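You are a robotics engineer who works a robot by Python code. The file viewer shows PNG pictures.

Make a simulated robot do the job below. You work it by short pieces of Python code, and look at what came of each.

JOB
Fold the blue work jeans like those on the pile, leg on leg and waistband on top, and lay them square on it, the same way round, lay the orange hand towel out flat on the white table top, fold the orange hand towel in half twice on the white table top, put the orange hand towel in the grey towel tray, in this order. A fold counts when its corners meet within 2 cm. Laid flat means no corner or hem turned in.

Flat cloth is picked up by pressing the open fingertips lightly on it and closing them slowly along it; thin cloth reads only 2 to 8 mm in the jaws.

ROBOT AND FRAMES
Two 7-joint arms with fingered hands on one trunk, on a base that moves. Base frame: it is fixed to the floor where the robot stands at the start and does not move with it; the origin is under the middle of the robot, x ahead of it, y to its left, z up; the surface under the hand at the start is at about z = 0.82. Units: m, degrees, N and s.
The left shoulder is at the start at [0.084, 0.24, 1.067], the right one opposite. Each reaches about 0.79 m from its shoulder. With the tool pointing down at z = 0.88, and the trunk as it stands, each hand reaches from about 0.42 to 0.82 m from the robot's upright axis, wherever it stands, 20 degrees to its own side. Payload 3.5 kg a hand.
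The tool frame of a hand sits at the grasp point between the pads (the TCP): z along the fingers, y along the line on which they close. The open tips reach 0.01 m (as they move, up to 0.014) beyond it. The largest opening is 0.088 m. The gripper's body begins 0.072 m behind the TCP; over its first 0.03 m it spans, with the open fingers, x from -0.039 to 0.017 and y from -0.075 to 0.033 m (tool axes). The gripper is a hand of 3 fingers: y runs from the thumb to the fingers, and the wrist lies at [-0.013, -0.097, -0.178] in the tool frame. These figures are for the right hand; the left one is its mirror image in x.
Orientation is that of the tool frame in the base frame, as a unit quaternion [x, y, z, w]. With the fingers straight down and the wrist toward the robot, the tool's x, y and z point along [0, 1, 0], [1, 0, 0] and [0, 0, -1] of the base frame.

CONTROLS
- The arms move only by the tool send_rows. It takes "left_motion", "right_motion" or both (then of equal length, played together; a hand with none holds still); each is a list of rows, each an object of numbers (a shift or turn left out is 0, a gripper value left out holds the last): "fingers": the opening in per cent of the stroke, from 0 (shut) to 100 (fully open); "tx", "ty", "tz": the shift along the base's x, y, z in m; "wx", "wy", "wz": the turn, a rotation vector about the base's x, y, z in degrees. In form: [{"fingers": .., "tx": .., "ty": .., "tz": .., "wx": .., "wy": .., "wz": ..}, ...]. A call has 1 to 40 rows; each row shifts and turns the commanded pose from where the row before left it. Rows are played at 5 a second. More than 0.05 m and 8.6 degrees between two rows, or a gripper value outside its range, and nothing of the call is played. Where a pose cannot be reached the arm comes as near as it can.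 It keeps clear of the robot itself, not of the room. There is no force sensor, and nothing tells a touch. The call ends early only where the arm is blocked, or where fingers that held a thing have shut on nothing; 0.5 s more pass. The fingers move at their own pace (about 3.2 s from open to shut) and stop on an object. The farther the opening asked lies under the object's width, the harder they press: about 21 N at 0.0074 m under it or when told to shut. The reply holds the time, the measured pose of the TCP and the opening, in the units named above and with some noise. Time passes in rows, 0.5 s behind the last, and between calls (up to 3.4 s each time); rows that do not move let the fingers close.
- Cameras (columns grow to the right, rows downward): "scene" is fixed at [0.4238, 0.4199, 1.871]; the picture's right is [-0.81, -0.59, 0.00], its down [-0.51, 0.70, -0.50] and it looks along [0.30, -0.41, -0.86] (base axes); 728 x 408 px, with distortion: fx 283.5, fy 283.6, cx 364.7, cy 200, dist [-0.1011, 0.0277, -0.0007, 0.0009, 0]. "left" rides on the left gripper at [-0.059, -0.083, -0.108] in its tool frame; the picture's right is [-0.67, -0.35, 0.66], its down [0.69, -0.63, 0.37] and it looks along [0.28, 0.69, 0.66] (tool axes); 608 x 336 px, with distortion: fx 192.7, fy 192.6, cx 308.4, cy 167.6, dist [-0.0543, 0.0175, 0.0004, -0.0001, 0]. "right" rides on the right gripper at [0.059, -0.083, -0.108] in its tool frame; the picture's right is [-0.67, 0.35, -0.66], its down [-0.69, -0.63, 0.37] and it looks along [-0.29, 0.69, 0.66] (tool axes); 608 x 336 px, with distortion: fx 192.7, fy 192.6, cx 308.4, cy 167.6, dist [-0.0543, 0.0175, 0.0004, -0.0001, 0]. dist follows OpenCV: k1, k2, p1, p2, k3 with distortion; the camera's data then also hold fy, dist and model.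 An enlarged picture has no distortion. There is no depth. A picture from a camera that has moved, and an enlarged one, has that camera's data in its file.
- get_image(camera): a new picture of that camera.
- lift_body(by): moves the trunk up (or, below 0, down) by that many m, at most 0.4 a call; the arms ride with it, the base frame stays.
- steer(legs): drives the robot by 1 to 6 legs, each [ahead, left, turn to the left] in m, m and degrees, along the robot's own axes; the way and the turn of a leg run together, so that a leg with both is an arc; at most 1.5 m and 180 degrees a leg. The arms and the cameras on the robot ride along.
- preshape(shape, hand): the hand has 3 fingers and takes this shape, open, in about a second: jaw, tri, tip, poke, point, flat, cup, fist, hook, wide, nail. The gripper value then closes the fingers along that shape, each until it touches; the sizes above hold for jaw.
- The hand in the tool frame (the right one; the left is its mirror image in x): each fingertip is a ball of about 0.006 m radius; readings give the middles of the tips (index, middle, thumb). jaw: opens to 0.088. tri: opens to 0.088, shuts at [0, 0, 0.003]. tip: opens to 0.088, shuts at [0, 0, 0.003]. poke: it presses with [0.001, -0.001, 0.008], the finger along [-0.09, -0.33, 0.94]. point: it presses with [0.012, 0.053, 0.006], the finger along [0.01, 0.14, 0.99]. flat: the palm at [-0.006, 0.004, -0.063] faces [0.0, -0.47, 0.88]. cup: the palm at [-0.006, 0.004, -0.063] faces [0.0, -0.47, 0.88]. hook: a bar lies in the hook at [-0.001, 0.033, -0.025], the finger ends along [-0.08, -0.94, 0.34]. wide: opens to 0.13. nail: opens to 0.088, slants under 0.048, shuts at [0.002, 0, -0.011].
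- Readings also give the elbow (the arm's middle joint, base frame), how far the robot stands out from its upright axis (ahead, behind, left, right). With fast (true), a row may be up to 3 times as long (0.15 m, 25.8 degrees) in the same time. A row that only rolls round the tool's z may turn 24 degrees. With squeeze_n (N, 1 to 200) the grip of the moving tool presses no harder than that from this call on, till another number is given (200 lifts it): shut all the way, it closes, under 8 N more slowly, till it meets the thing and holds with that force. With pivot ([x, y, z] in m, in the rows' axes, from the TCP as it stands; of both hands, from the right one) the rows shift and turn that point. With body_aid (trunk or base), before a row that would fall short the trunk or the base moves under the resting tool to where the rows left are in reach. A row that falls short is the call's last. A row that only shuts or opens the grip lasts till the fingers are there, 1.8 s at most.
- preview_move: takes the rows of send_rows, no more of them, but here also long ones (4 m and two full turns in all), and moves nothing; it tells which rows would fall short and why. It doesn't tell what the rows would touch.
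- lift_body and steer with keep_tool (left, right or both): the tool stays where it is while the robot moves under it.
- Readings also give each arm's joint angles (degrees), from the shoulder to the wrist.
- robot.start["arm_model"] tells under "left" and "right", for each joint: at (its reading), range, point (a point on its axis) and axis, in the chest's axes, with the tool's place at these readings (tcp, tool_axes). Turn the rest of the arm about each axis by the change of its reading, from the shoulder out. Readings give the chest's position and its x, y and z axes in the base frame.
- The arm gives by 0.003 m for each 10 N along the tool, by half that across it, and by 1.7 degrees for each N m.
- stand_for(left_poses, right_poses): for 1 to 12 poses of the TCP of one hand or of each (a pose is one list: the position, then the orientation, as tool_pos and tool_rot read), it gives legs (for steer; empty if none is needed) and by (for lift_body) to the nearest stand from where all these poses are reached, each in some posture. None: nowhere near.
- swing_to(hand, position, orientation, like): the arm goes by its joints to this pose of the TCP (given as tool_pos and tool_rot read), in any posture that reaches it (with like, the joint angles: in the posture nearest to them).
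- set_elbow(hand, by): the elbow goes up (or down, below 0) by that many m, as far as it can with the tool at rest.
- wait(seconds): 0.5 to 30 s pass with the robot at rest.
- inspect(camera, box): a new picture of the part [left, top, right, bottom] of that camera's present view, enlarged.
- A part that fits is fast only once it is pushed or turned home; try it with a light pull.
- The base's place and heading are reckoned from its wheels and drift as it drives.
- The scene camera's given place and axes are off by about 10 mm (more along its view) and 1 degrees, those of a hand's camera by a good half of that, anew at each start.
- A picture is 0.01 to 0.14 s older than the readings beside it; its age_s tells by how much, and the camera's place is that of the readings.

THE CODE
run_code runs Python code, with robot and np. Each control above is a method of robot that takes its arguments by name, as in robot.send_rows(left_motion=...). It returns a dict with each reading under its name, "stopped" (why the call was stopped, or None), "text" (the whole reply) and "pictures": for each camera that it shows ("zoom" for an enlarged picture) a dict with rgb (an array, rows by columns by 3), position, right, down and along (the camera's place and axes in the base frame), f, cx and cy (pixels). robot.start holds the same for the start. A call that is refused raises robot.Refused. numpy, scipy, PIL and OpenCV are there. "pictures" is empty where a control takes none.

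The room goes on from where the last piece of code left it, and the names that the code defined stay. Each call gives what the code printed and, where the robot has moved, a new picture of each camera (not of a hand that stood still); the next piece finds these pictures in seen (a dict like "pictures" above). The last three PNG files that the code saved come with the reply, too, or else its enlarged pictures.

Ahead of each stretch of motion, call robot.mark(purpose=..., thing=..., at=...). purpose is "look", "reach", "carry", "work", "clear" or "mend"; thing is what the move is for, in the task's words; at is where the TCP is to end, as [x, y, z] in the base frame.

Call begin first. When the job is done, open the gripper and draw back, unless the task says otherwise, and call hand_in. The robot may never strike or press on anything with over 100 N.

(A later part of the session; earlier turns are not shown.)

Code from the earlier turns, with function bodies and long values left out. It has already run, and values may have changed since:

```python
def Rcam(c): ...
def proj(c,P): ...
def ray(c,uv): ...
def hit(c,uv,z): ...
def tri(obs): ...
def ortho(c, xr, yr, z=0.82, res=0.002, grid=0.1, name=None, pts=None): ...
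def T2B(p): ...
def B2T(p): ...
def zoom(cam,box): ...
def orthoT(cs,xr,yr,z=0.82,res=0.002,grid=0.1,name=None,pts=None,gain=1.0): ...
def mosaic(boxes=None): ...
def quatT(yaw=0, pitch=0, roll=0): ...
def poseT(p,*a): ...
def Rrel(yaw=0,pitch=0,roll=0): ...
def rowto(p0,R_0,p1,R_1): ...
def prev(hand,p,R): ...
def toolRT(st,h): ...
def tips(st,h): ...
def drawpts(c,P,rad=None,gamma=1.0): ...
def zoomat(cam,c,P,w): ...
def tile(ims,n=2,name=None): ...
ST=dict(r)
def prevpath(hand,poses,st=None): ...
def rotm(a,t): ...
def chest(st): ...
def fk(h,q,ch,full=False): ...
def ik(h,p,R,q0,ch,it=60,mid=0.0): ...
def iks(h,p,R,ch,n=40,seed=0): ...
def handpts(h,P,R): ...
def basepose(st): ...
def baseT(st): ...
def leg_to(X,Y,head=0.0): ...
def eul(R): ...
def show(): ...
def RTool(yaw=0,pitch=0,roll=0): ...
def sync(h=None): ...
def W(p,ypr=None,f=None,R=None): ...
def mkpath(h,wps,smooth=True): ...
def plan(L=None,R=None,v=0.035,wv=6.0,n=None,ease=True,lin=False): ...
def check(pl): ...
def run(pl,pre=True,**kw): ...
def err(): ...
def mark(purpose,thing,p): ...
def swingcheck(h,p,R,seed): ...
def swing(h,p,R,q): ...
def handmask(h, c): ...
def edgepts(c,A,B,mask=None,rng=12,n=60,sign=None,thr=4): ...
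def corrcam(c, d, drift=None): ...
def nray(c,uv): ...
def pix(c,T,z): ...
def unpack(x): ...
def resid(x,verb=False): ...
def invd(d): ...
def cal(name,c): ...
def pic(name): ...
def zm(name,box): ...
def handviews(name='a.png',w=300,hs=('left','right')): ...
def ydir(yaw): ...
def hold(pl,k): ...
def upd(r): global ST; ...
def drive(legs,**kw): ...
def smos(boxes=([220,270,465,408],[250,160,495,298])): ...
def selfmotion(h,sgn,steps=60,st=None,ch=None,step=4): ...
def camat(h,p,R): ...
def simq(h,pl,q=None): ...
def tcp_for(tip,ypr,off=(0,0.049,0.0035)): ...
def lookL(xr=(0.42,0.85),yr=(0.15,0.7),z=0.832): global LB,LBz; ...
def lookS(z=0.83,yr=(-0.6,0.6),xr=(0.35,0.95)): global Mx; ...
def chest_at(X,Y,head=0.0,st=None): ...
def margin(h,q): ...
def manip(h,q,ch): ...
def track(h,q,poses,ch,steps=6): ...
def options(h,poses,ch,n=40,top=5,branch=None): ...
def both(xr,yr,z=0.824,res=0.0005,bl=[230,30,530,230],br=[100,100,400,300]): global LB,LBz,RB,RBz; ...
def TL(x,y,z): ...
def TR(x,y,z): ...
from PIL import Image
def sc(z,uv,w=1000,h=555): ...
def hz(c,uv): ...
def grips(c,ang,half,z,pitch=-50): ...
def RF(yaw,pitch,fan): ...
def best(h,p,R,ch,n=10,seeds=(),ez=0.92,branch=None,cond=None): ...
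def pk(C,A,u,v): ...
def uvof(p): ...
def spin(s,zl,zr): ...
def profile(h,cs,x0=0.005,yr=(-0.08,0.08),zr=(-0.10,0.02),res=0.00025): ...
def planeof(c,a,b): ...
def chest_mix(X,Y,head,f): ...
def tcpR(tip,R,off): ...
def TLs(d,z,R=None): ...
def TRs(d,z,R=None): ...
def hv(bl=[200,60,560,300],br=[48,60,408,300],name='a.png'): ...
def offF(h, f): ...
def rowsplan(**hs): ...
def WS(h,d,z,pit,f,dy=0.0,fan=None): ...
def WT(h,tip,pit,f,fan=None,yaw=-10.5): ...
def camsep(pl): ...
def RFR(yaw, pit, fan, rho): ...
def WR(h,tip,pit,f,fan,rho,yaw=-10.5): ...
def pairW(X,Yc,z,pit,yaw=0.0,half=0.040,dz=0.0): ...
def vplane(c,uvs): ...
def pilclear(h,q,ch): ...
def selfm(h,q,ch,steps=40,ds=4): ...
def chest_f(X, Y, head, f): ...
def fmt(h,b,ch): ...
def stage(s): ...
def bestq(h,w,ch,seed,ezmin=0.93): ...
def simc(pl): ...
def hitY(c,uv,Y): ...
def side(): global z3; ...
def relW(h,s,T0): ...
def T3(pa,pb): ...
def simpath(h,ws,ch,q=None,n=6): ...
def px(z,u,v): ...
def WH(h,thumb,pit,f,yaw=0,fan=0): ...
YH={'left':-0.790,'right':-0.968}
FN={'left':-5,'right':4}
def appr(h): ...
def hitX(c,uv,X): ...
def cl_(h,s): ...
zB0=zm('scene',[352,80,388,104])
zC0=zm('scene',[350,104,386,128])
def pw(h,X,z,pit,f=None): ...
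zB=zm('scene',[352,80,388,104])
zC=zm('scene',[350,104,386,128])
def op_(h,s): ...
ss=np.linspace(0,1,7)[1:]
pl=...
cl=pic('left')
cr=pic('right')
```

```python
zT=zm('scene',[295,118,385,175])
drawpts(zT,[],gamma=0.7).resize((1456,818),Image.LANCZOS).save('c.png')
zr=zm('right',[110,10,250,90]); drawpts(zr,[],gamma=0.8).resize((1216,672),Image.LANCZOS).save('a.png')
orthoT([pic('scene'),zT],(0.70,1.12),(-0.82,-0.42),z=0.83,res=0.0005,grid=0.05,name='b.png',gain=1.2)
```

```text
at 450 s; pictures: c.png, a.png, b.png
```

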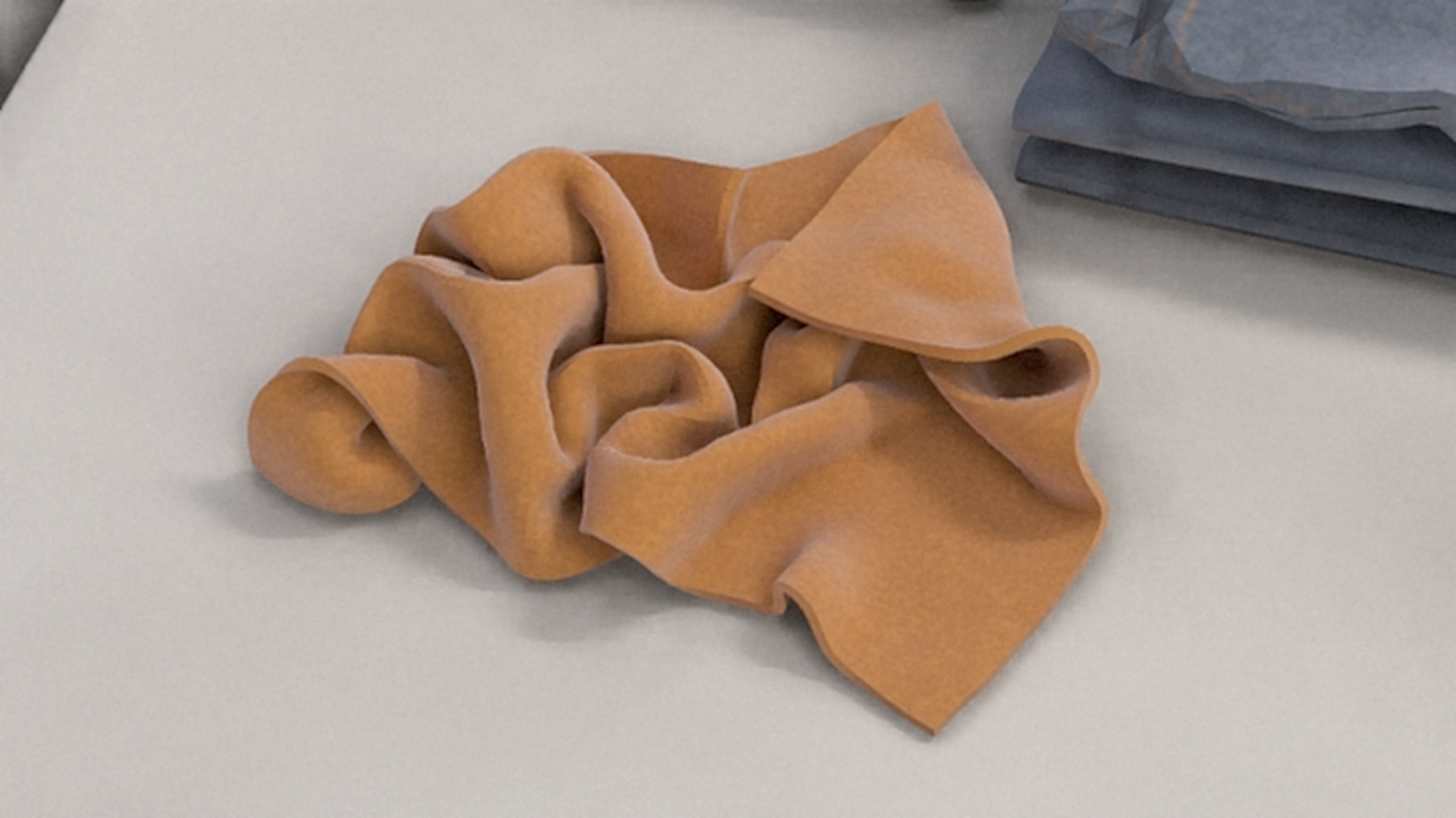

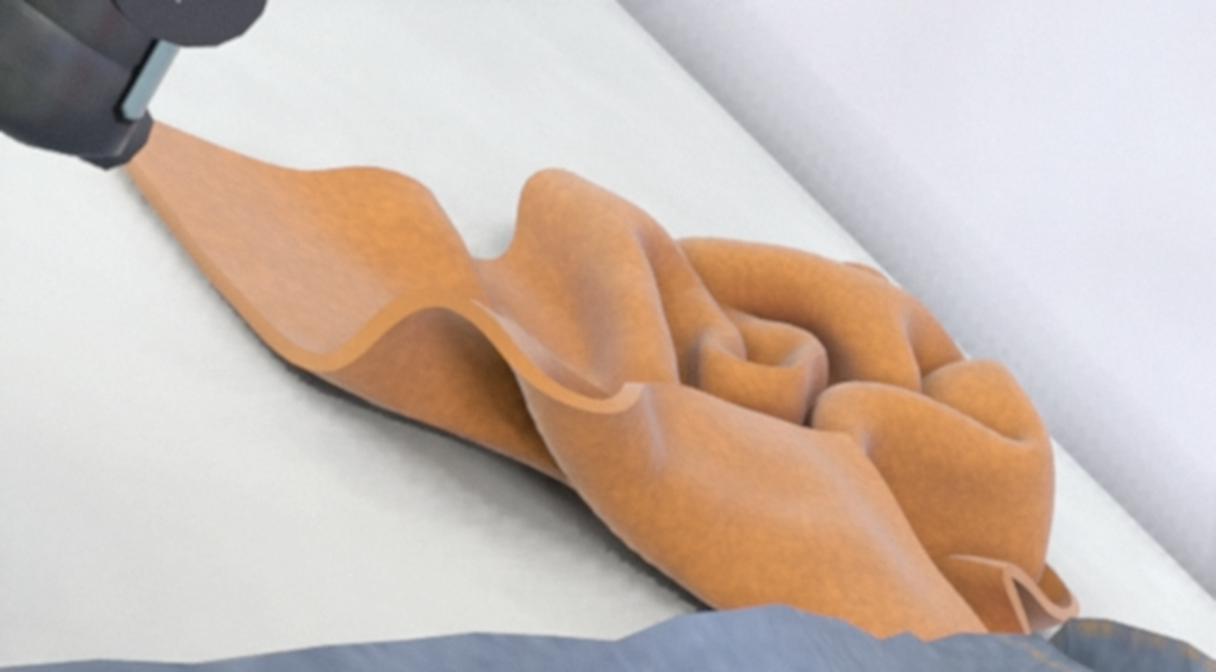

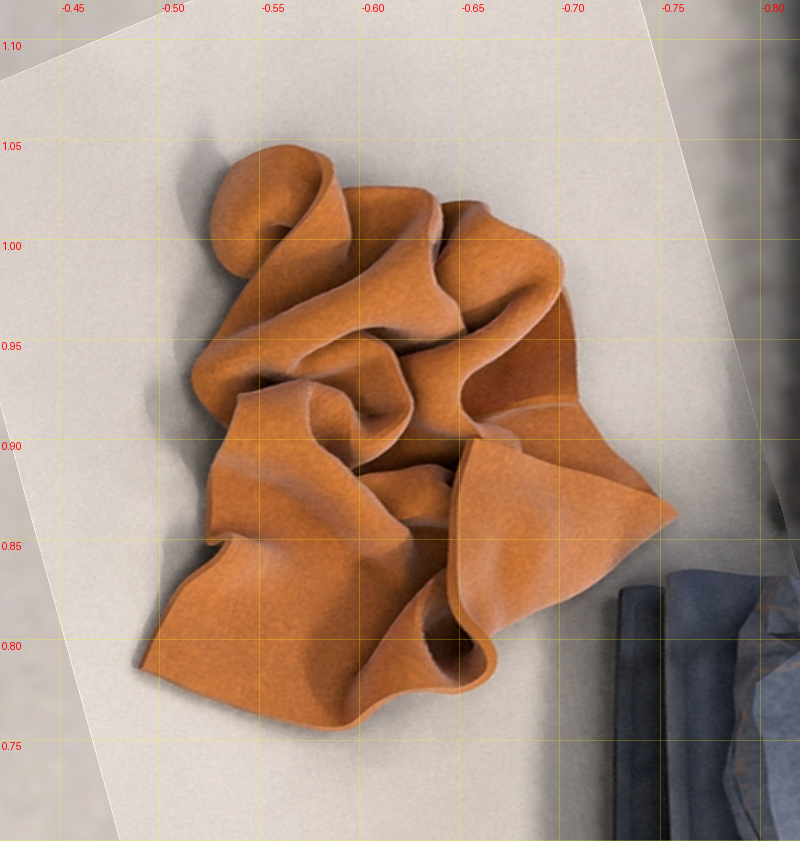

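```python
mark('reach','blue work jeans',[0.736,-0.84,0.985])
for t in np.linspace(0,1,6):
    ch=chest_at(-0.067+0.237*t,-0.70+0.10*t,-0.6,ST); print(round(float(pilclear('right',np.array(ST['right_joint angles']),ch)),3),end=' ')
lg=leg_to(0.168,-0.60,-0.3); print(lg)
r=drive([lg]); sync(); show(); print(r.get('stopped'))
cl=pic('left');cr=pic('right')
tile([drawpts(z,[],gamma=0.6).resize((1000,555),Image.LANCZOS) for z in (cl,cr)],1,'a.png'); side()
print(B2T(chest(ST)[0]), B2T(fk('right',np.array(ST['right_joint angles']),chest(ST),True)[2]).round(3))
```

```text
0.182 0.165 0.156 0.155 0.156 0.17 [0.2338465672800496, 0.10252473307124371, 0.29999999999999716]
t 452.2 base (array([ 0.1724, -0.6042]), np.float64(0.1)) chest z 1.1284
left [ 0.7268 -0.6565  0.9846] ypr [ 1.  20.  -4.8] gap 0.0203 q [90, 27, -70, 102, 63, -111, 129] elb [ 0.55 -0.35  1.11] 
    tips [[-0.0046, 0.0165, 0.0036], [0.0094, 0.0167, 0.0037], [0.0005, -0.0181, 0.0033]]
right [ 0.7379 -0.8317  0.985 ] ypr [ 4.2 20.2  3.8] gap 0.0232 q [39, 34, -3, 120, 57, -104, 60] elb [ 0.41 -0.98  0.92] 
    tips [[0.0046, 0.0168, 0.0025], [-0.0088, 0.0173, 0.0027], [-0.0004, -0.0176, 0.0023]]
None
[ 0.19290898 -0.60427847  1.1284    ] [[ 0.229 -0.779  1.123]
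 [ 0.242 -0.845  1.125]
 [ 0.287 -0.889  1.06 ]
 [ 0.415 -0.986  0.92 ]
 [ 0.487 -0.953  0.976]
 [ 0.584 -0.865  1.119]
 [ 0.63  -0.86   1.09 ]]
at 452 s; pictures: scene, right, left, a.png, b.png
```

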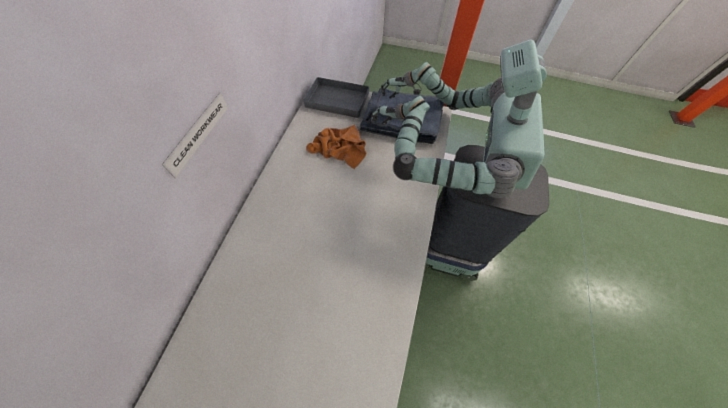

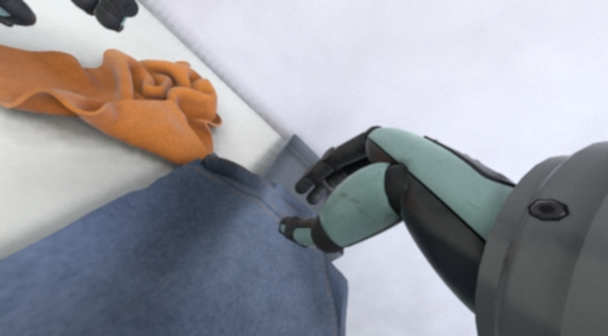

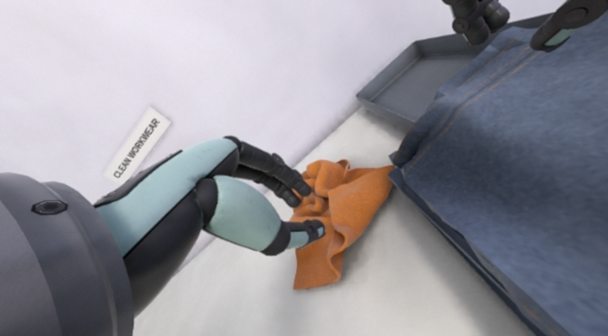

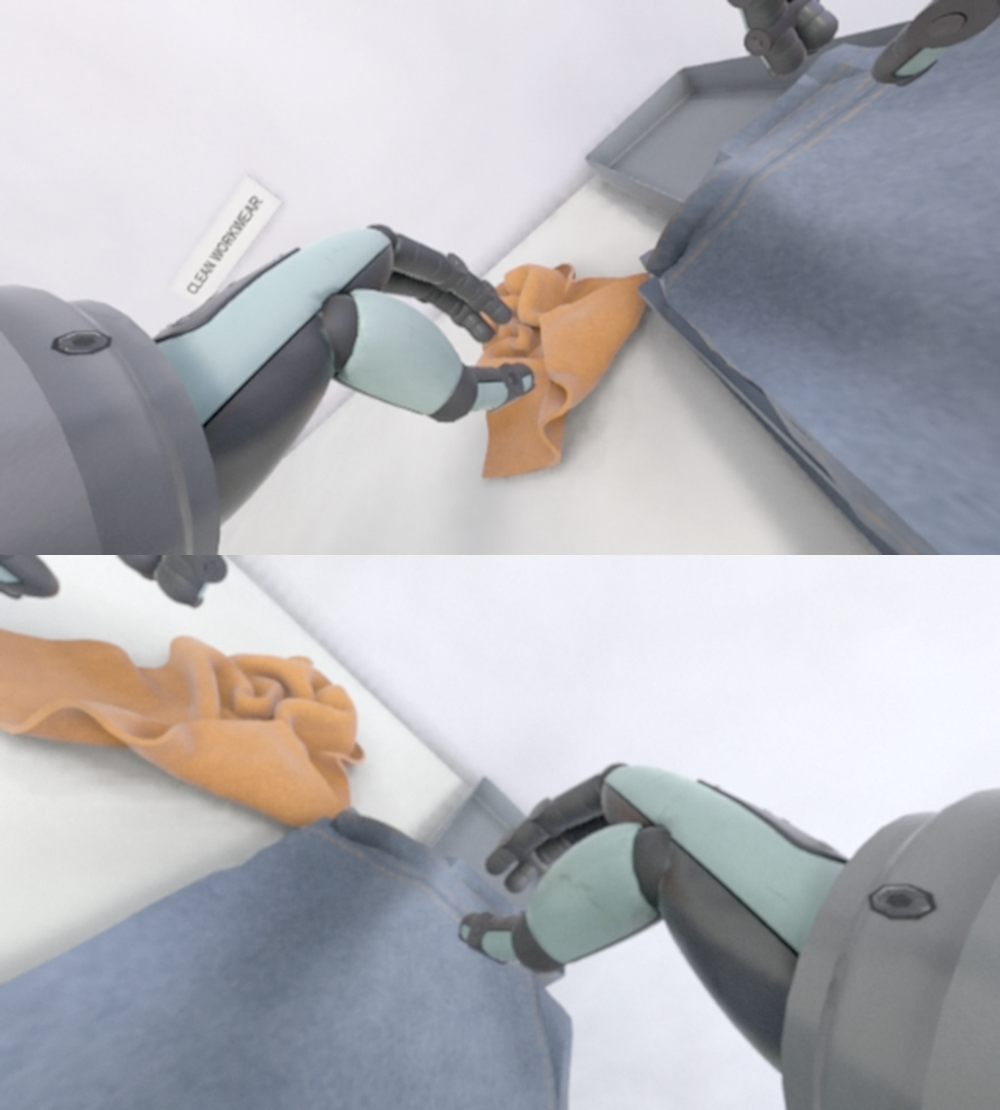

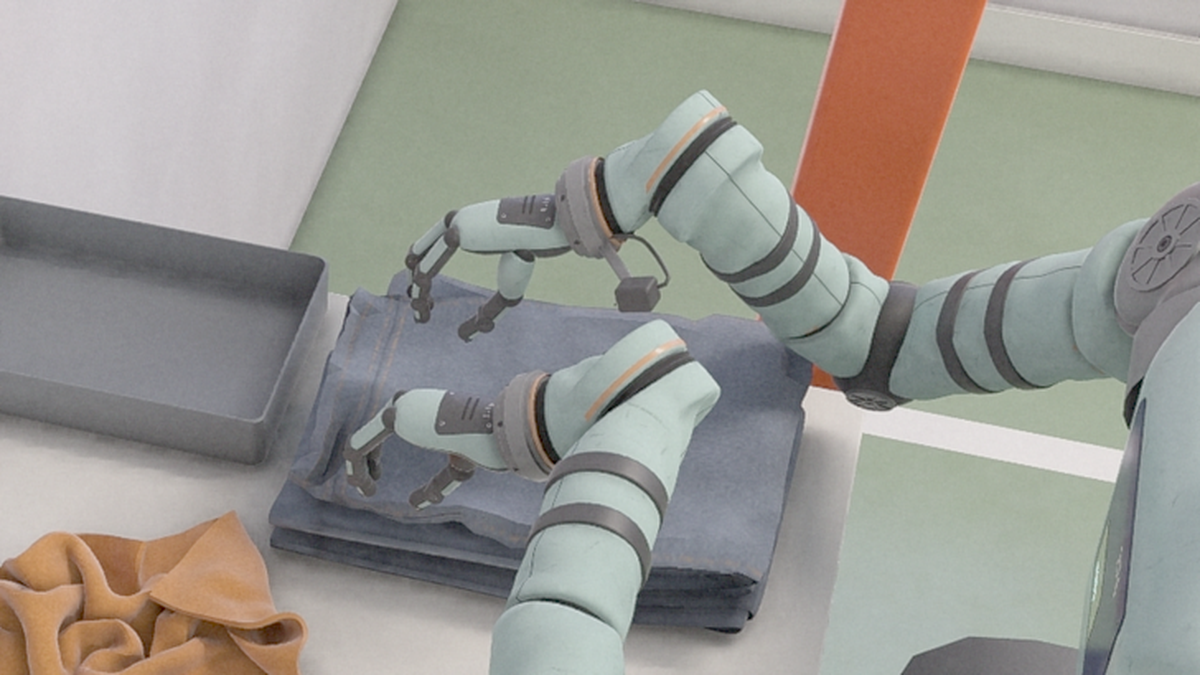

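```python
zE=zm('scene',[415,85,465,120]); drawpts(zE,[],gamma=0.55).resize((1200,675),Image.LANCZOS).save('c.png')
def armpts(h,q,ch):
    pts=B2T(fk(h,q,ch,True)[2]); return np.concatenate([pts[i]+np.linspace(0,1,9)[:,None]*(pts[i+1]-pts[i]) for i in range(2,6)])
def packclear(h,q,ch):
    S=armpts(h,q,ch); lo=np.array([0.466,-1.02,0.8]); hi=np.array([0.85,-0.735,0.90])
    return float(np.linalg.norm(np.maximum(np.maximum(lo-S,S-hi),0),axis=1).min())
print(packclear('right',np.array(ST['right_joint angles']),chest(ST)))
pl=plan(R=[W([0.80,-0.88,1.0],R=RF(3,5,4),f=20),W([0.835,-0.91,0.97],R=RF(2,-5,4),f=10)],v=0.025)
print([(round(packclear('right',o[0],chest(ST)),3),o[1].tolist()) for o in simq('right',pl)])
zl=zm('left',[370,120,450,200]); zr=zm('right',[150,120,300,230])
tile([drawpts(z,[],gamma=0.5).resize((1000,555),Image.LANCZOS) for z in (zl,zr)],1,'a.png')
```

```text
0.04744508689189354
[(0.047, [0.42, -0.99, 0.93]), (0.049, [0.44, -0.99, 0.94]), (0.061, [0.45, -0.99, 0.96]), (0.078, [0.47, -0.98, 0.98]), (0.096, [0.48, -0.98, 1.0]), (0.108, [0.49, -0.97, 1.01]), (0.118, [0.5, -0.97, 1.02]), (0.122, [0.5, -0.97, 1.02])]
at 452 s; pictures: c.png, a.png
```

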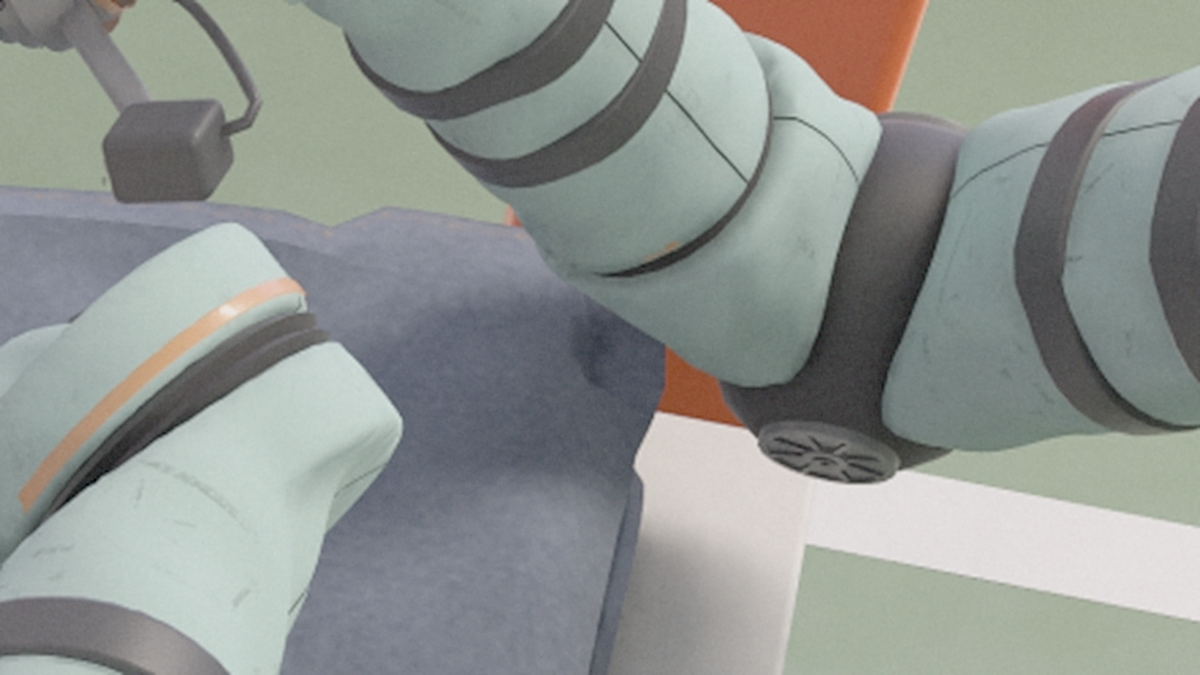

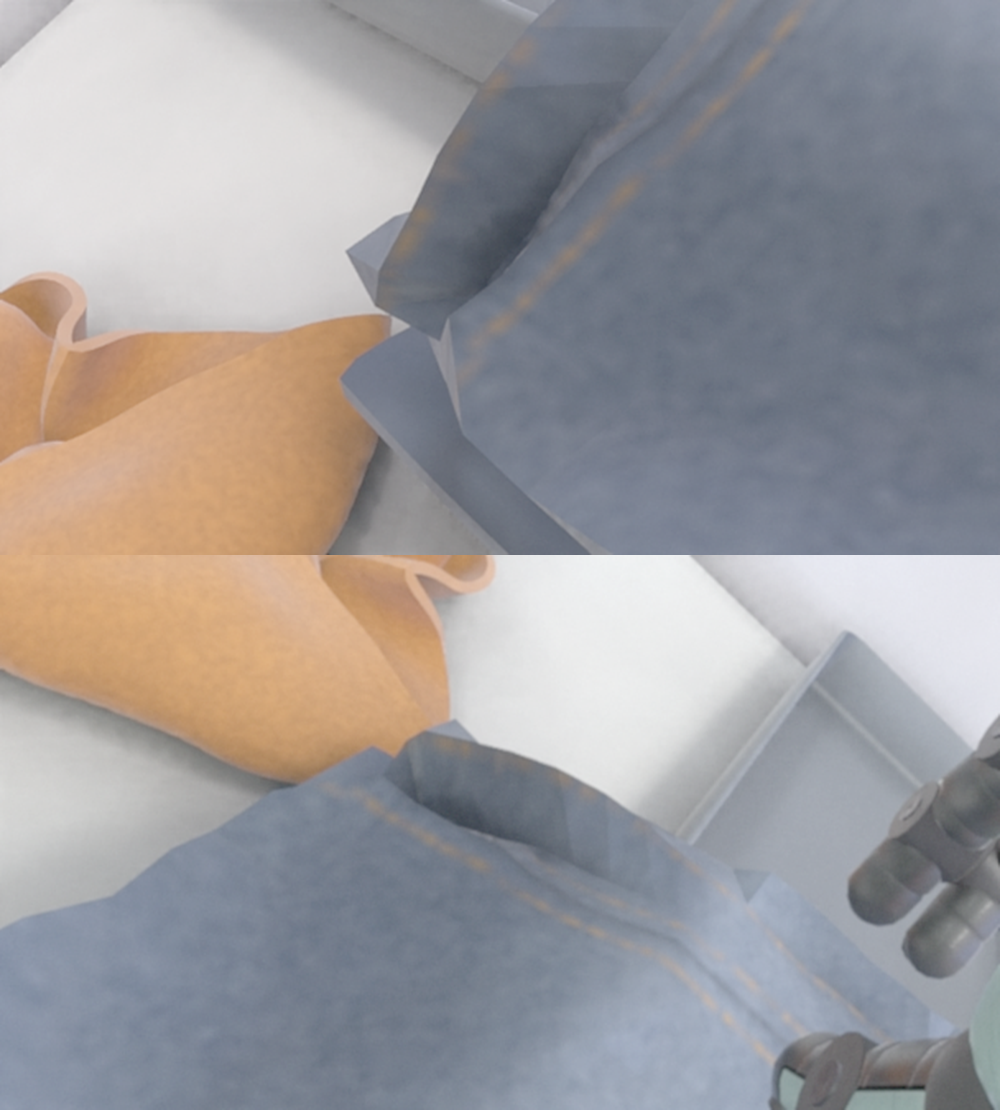

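```python
FN={'left':-14,'right':14}
L=[W([0.73,-0.67,1.005],R=RF(2,12,-6),f=25),W([0.77,-0.725,1.005],R=RF(2,3,-10),f=28),W([0.80,-0.762,0.965],R=RF(2,0,-14),f=30)]
R_=[W([0.733,-0.838,1.025],R=RF(3,10,6),f=25),W([0.775,-0.875,1.02],R=RF(3,2,10),f=28),W([0.805,-0.902,0.965],R=RF(2,0,14),f=30)]
pl=plan(L=L,R=R_,v=0.025)
print(check(pl),camsep(pl)); print([round(packclear('right',o[0],chest(ST)),3) for o in simq('right',pl)],[float(s[0]) for s in simc(pl)])
mark('reach','blue work jeans',[0.805,-0.902,0.965])
r=run(pl); show()
a,b=hv([230,40,590,300],[60,70,380,310]); side()
zB=zm('scene',[358,82,394,106]); zC=zm('scene',[352,104,388,128])
tile([drawpts(z,[],gamma=0.5).resize((800,450),Image.LANCZOS) for z in (zB,zC)],2,'c.png')
```

```text
['every row is in reach'] [0.075, 0.077, 0.079, 0.077, 0.075, 0.075, 0.075, 0.076, 0.077, 0.078]
[0.047, 0.051, 0.067, 0.071, 0.081, 0.093, 0.09, 0.084, 0.078, 0.074] [0.176, 0.177, 0.173, 0.173, 0.171, 0.175, 0.179, 0.182, 0.183, 0.181]
t 455.2 base (array([ 0.1723, -0.6042]), np.float64(0.1)) chest z 1.129
left [ 0.7998 -0.7623  0.9651] ypr [  1.8   0.2 -14. ] gap 0.0243 q [97, 4, -60, 48, 70, -81, 95] elb [ 0.53 -0.47  1.12] 
    tips [[-0.0053, 0.0189, 0.0034], [0.0087, 0.0189, 0.0032], [0.0002, -0.0197, 0.0035]]
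right [ 0.8052 -0.9025  0.9645] ypr [ 2.   0.1 13.9] gap 0.027 q [53, 36, 4, 84, 77, -109, 49] elb [ 0.47 -0.98  0.98] 
    tips [[0.0055, 0.0176, 0.0032], [-0.0088, 0.0188, 0.0027], [0.0003, -0.0191, 0.0018]]
at 455 s; pictures: scene, right, left, a.png, b.png, c.png
```

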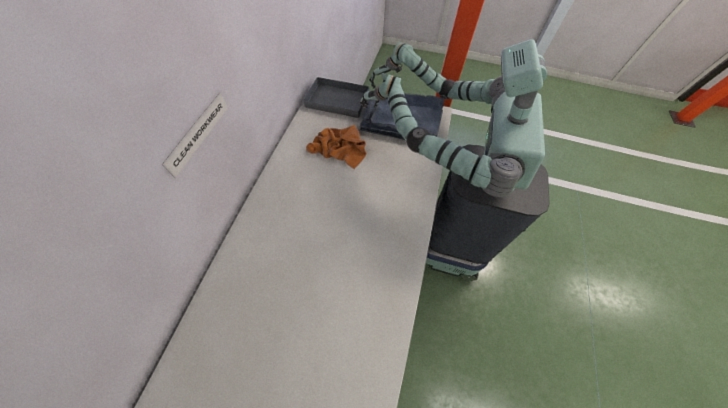

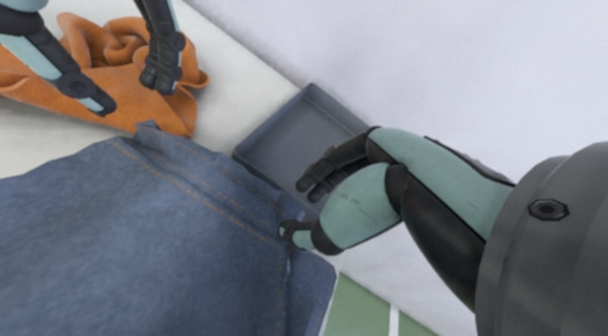

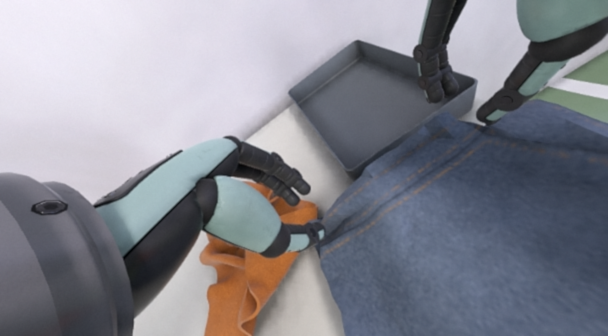

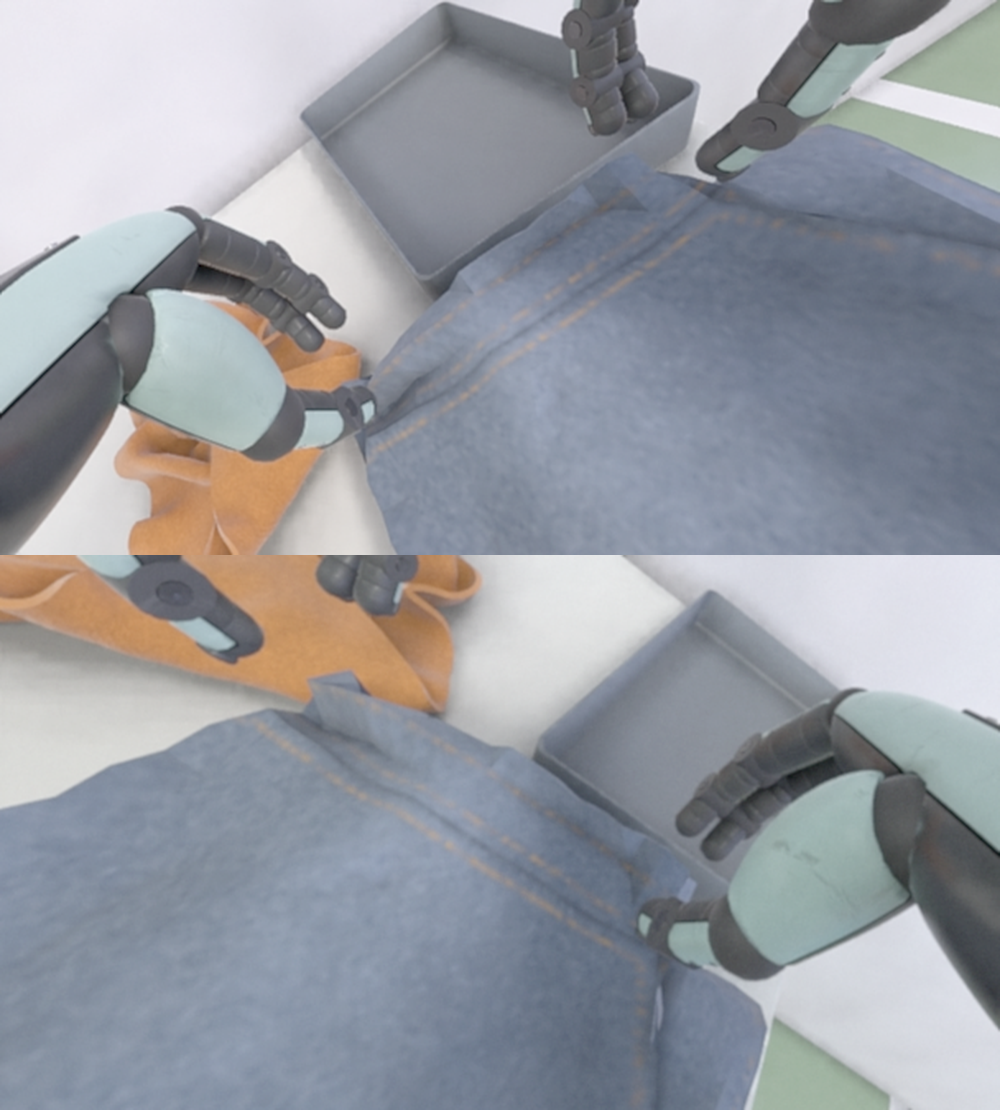

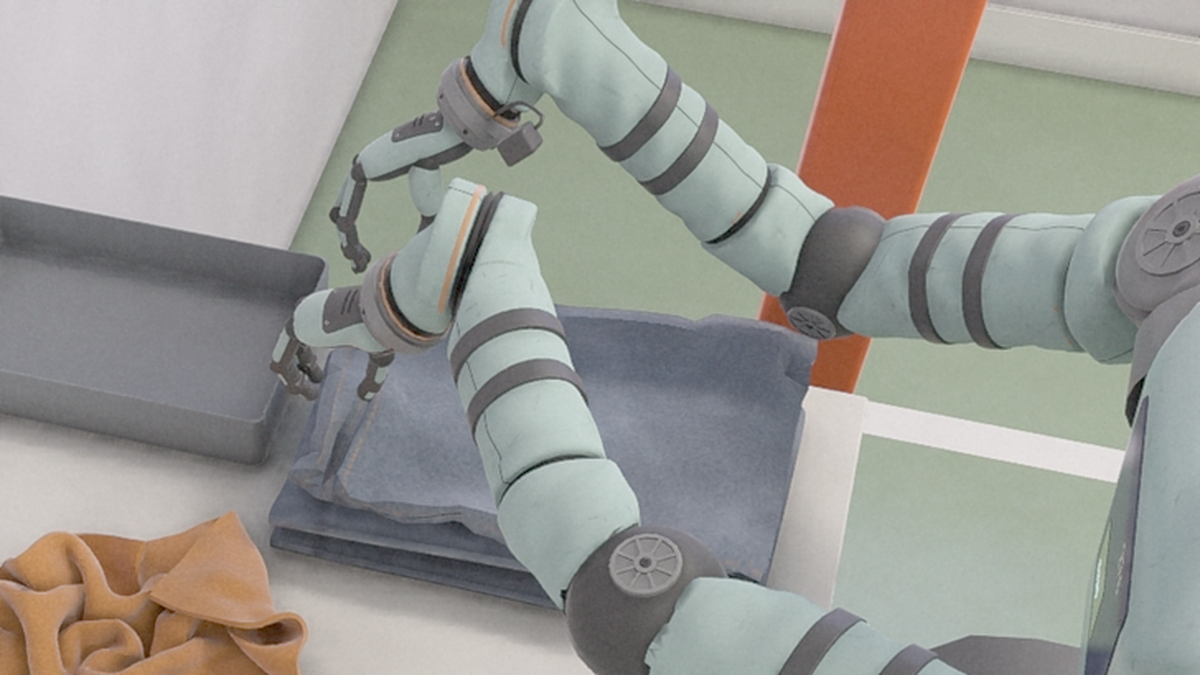

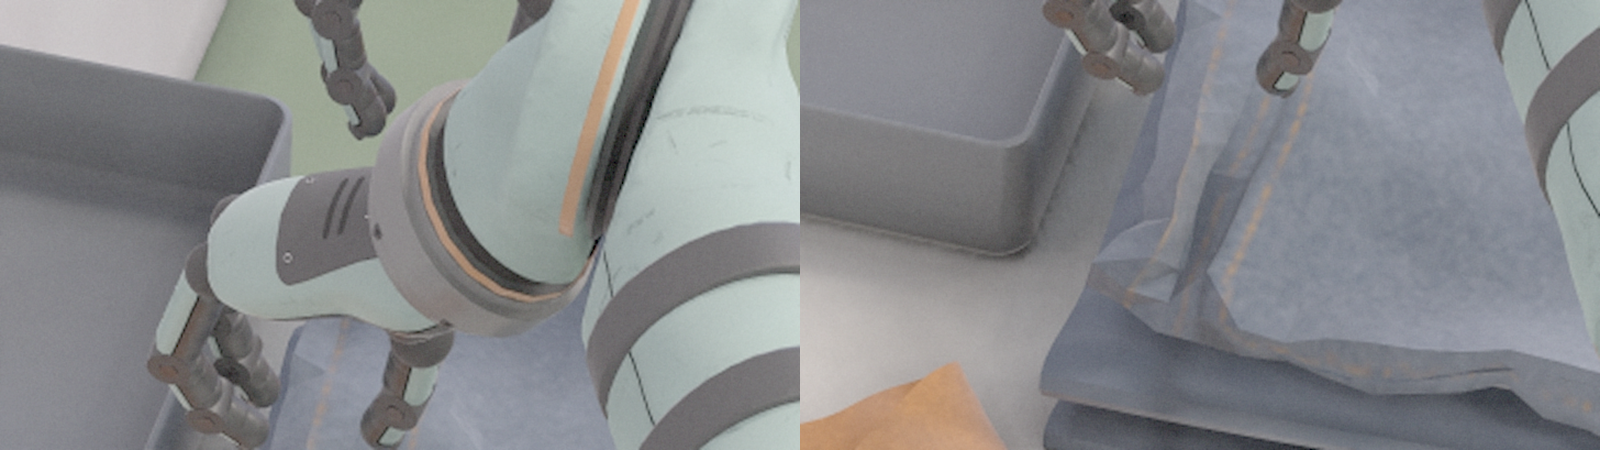

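```python
a=zm('left',[410,90,510,146]); b=zm('right',[250,180,330,250])
tile([drawpts(z,[],gamma=0.5).resize((1000,555),Image.LANCZOS) for z in (a,b)],1,'a.png')
print(a['rgb'].shape,b['rgb'].shape)
```

```text
(333, 608, 3) (333, 608, 3)
at 455 s; pictures: a.png
```

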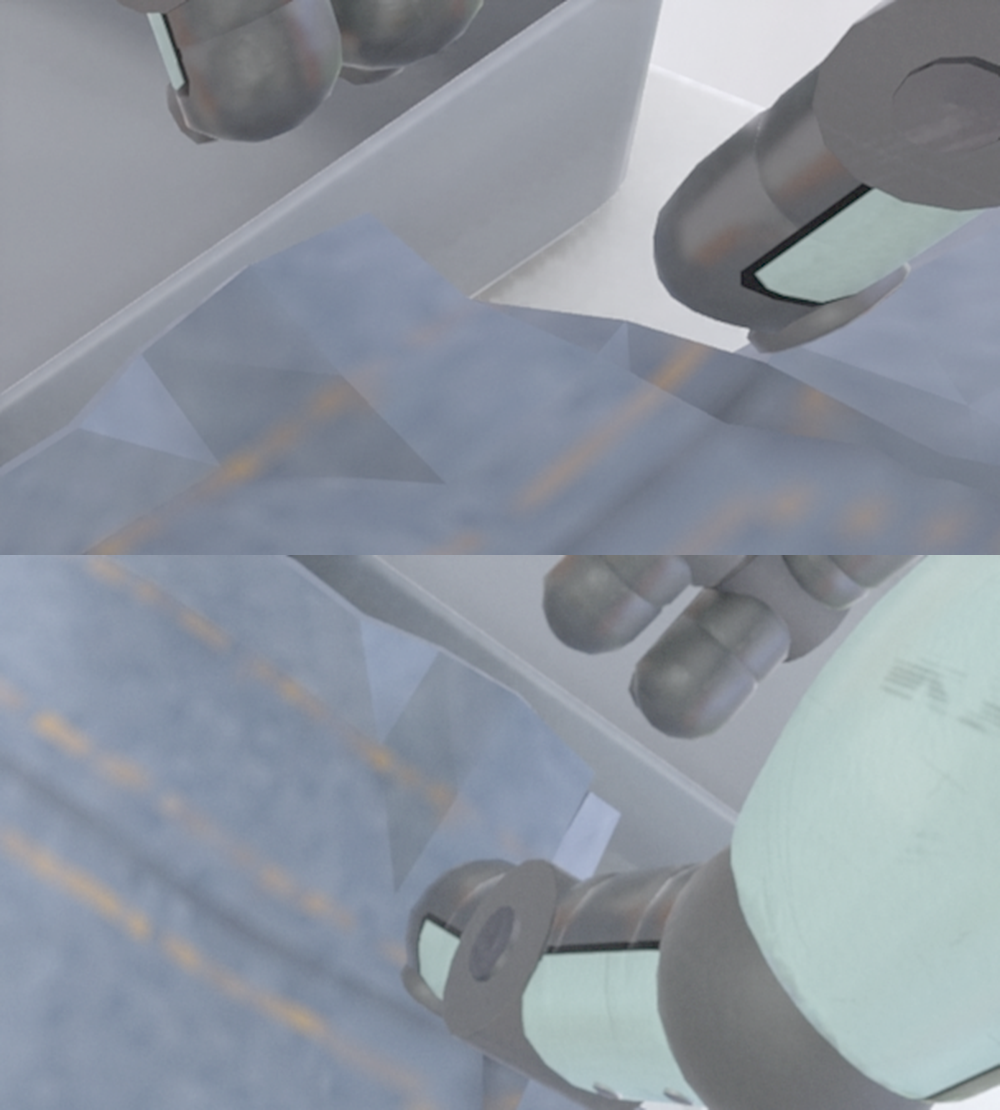

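```python
U,e=T3((371,213),(596,775)); print('upper',U,e)
zS=zm('scene',[352,80,388,104])
def shiftcam(c,dT):
    c=dict(c); c['position']=np.asarray(c['position'])+T2B(dT); return c
v=B2T(ray(zS,px(zS,463,203))); p=B2T(np.asarray(zS['position'])); Us=p+v*(U[2]-p[2])/v[2]; print('offset',(U-Us).round(4))
zS2=shiftcam(zS,U-Us)
Lo,e=tri([(b,sc(b,(621,815-555))),(zS2,px(zS,437,228))]); Lo=B2T(Lo); print('lower',Lo.round(4),e,(Lo-U).round(4),np.linalg.norm(Lo-U))
print('fold pt',T3((142,353),(441,650)))
for by in (0.05,0.08):
    pass
```

```text
upper [ 0.8306 -0.9121  0.9254] [0.0004 0.0004]
offset [ 0.0252  0.0119 -0.    ]
lower [ 0.8411 -0.9226  0.9053] [0.00018770805355441006, 0.00018770805355434675] [ 0.0105 -0.0105 -0.0201] 0.02496627493025332
fold pt (array([ 0.8297, -0.8866,  0.9283]), array([0.0004, 0.0004]))
at 455 s; pictures: 985_zoom.png
```

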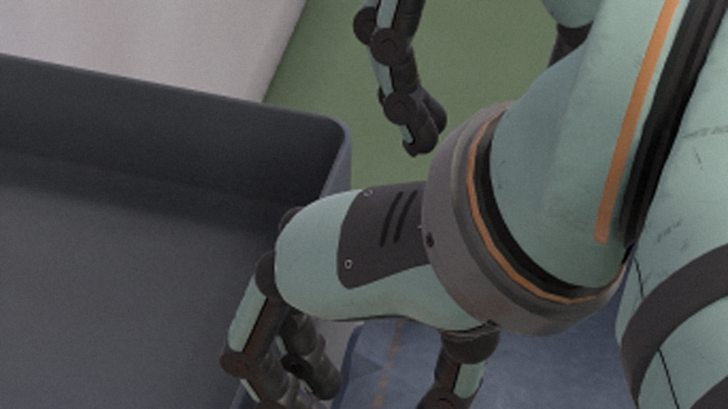

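```python
def WF(h,mid,pit,f,yaw=0,fan=0):   # point midway between index and middle tips
    R=RF(yaw,pit,fan); o=offF(h,f); o[0]*=0.22; return W(tcpR(mid,R,o),R=R,f=f)
Rr=[WF('right',[0.821,-0.904,0.935],-6,30,-6,8),WF('right',[0.823,-0.905,0.912],-8,30,-6,8),WF('right',[0.826,-0.906,0.896],-8,32,-6,8),WF('right',[0.833,-0.908,0.888],-10,40,-6,8)]
Ll=[WF('left',[0.812,-0.752,0.93],-4,30,6,-10),WF('left',[0.814,-0.752,0.905],-6,30,6,-10),WF('left',[0.819,-0.751,0.889],-6,34,6,-10),WF('left',[0.827,-0.750,0.881],-8,42,6,-10)]
pl=plan(L=Ll,R=Rr,v=0.008,n=12)
print(check(pl),camsep(pl)); print([round(packclear('right',o[0],chest(ST)),3) for o in simq('right',pl)],[float(s[0]) for s in simc(pl)])
for h in pl:
    for k in (5,8,11):
        p,R,f=pl[h]['p'][k],pl[h]['R'][k],pl[h]['f'][k]
        print(h,k,'thumb',B2T(p+R@np.array([0,-0.007-0.043*f/100,0.002])).round(3),'mid',B2T(p+R@offF(h,f)).round(3))
q=np.array(ST['right_joint angles'])
for qq in selfm('right',q,chest(ST),steps=6,ds=8): print(qq.round(),B2T(fk('right',qq,chest(ST),True)[2][3]).round(3),round(pilclear('right',qq,chest(ST)),3),round(packclear('right',qq,chest(ST)),3))
a,b=zm('left',[230,40,590,300]),zm('right',[60,70,380,310])
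print('left ridge',T3((375,378),(312,680)),T3((372,452),(245,720)),T3((461,270),(505,746)))
```

```text
['every row is in reach'] [0.075, 0.07, 0.063, 0.057, 0.05, 0.05, 0.051, 0.052, 0.053, 0.053, 0.055, 0.056]
[0.077, 0.076, 0.077, 0.077, 0.077, 0.074, 0.074, 0.074, 0.07, 0.067, 0.071, 0.071] [0.177, 0.179, 0.185, 0.186, 0.187, 0.191, 0.191, 0.191, 0.19, 0.195, 0.196, 0.196]
left 5 thumb [ 0.774 -0.758  0.926] mid [ 0.811 -0.745  0.92 ]
left 8 thumb [ 0.776 -0.758  0.902] mid [ 0.815 -0.745  0.896]
left 11 thumb [ 0.779 -0.757  0.889] mid [ 0.826 -0.743  0.88 ]
right 5 thumb [ 0.783 -0.898  0.933] mid [ 0.82  -0.911  0.926]
right 8 thumb [ 0.785 -0.899  0.91 ] mid [ 0.823 -0.912  0.903]
right 11 thumb [ 0.787 -0.901  0.897] mid [ 0.832 -0.915  0.887]
[ 57.  59. -26.  84.  90. -83.  52.] [ 0.449 -1.056  1.052] 0.104 0.157
[ 56.  55. -20.  84.  88. -87.  52.] [ 0.451 -1.048  1.037] 0.112 0.141
[ 54.  52. -15.  84.  86. -92.  52.] [ 0.454 -1.038  1.023] 0.122 0.125
[ 53.  48. -10.  84.  84. -96.  52.] [ 0.457 -1.027  1.009] 0.133 0.11
[  53.   44.   -5.   84.   82. -101.   51.] [ 0.461 -1.013  0.997] 0.147 0.097
[  53.   40.   -1.   84.   80. -105.   50.] [ 0.465 -0.999  0.986] 0.161 0.086
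[  53.   36.    4.   84.   77. -109.   49.] [ 0.469 -0.983  0.976] 0.176 0.076
[  53.   32.    9.   84.   75. -113.   48.] [ 0.474 -0.966  0.969] 0.19 0.069
[  54.   28.   14.   84.   72. -117.   46.] [ 0.478 -0.948  0.963] 0.206 0.063
[  55.   24.   18.   84.   68. -120.   44.] [ 0.483 -0.929  0.959] 0.221 0.059
[  56.   20.   23.   84.   65. -123.   42.] [ 0.488 -0.911  0.957] 0.236 0.057
[  58.   16.   27.   84.   61. -125.   39.] [ 0.493 -0.892  0.958] 0.249 0.058
[  60.   13.   32.   84.   57. -127.   36.] [ 0.497 -0.875  0.96 ] 0.26 0.06
left ridge (array([ 0.7937, -0.7667,  0.9428]), array([0.0025, 0.0025])) (array([ 0.7845, -0.7408,  0.9035]), array([0.002, 0.002])) (array([ 0.82  , -0.8204,  0.9362]), array([0.0012, 0.0012]))
at 455 s; pictures: scene, 987_zoom.png, 988_zoom.png
```

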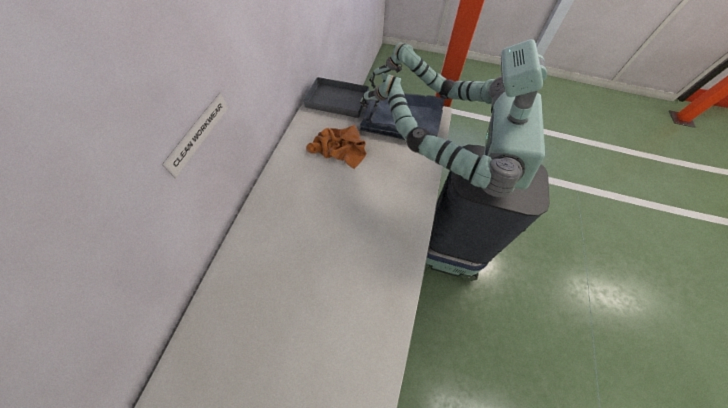

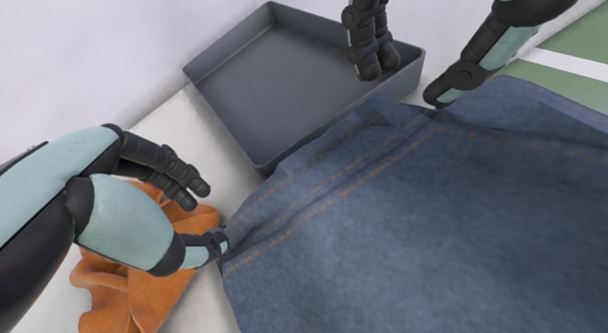

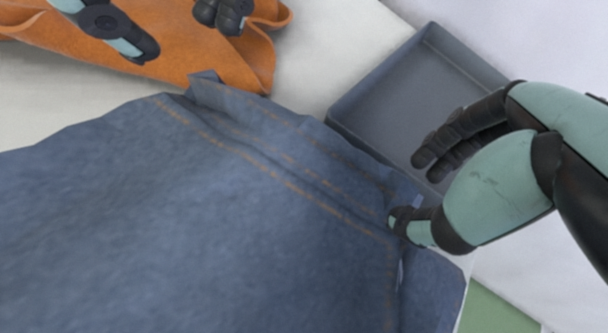

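```python
print('ridge',B2T(hit(shiftcam(zC,[0.025,0.012,0]),px(zC,365,245),0.915)).round(3),B2T(hit(shiftcam(zC,[0.025,0.012,0]),px(zC,292,272),0.895)).round(3))
Rr=[WF('right',[0.821,-0.903,0.937],-6,30,1,16),WF('right',[0.823,-0.904,0.912],-8,30,1,16),WF('right',[0.826,-0.905,0.896],-8,32,1,16),WF('right',[0.833,-0.907,0.887],-10,40,1,16)]
Ll=[WF('left',[0.812,-0.768,0.935],-4,30,2,-16),WF('left',[0.815,-0.768,0.908],-6,30,2,-16),WF('left',[0.820,-0.767,0.891],-7,34,2,-16),WF('left',[0.828,-0.766,0.882],-9,42,2,-16)]
pl=hold(plan(L=Ll,R=Rr,v=0.008,n=12),3)
print(check(pl),camsep(pl)); print([round(packclear('right',o[0],chest(ST)),3) for o in simq('right',pl)])
if min(camsep(pl))>0.063:
    mark('work','blue work jeans',B2T(pl['right']['p'][-1]))
    r=run(pl); show(); err()
    a,b=hv([230,40,590,300],[60,70,380,310]); side()
```

```text
ridge [ 0.815 -0.728  0.915] [ 0.838 -0.732  0.895]
['every row is in reach'] [0.077, 0.077, 0.076, 0.077, 0.078, 0.079, 0.079, 0.079, 0.08, 0.081, 0.083, 0.084, 0.084, 0.084, 0.084]
[0.077, 0.077, 0.08, 0.078, 0.078, 0.078, 0.075, 0.071, 0.071, 0.071, 0.073, 0.073, 0.073, 0.073, 0.073]
t 459.0 base (array([ 0.1723, -0.6042]), np.float64(0.1)) chest z 1.1287
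left [ 0.8034 -0.7675  0.8925] ypr [  4.4  -8.9 -16. ] gap 0.0374 q [99, -8, -68, 17, 85, -64, 74] elb [ 0.5  -0.53  1.1 ] 
    tips [[-0.0047, 0.0239, 0.0041], [0.0096, 0.0255, 0.0037], [0.0005, -0.0261, 0.0044]]
right [ 0.8092 -0.9065  0.8966] ypr [ -1.9 -10.4  15.6] gap 0.0325 q [54, 34, 2, 70, 76, -106, 45] elb [ 0.48 -0.97  0.98] 
    tips [[0.0044, 0.0208, 0.0029], [-0.0088, 0.0215, 0.003], [0.0021, -0.0219, 0.0022]]
left meas-cmd mm [-1.1  0.4  3.5]
right meas-cmd mm [-1.2 -0.3  2.5]
at 459 s; pictures: scene, right, left, a.png, b.png
```

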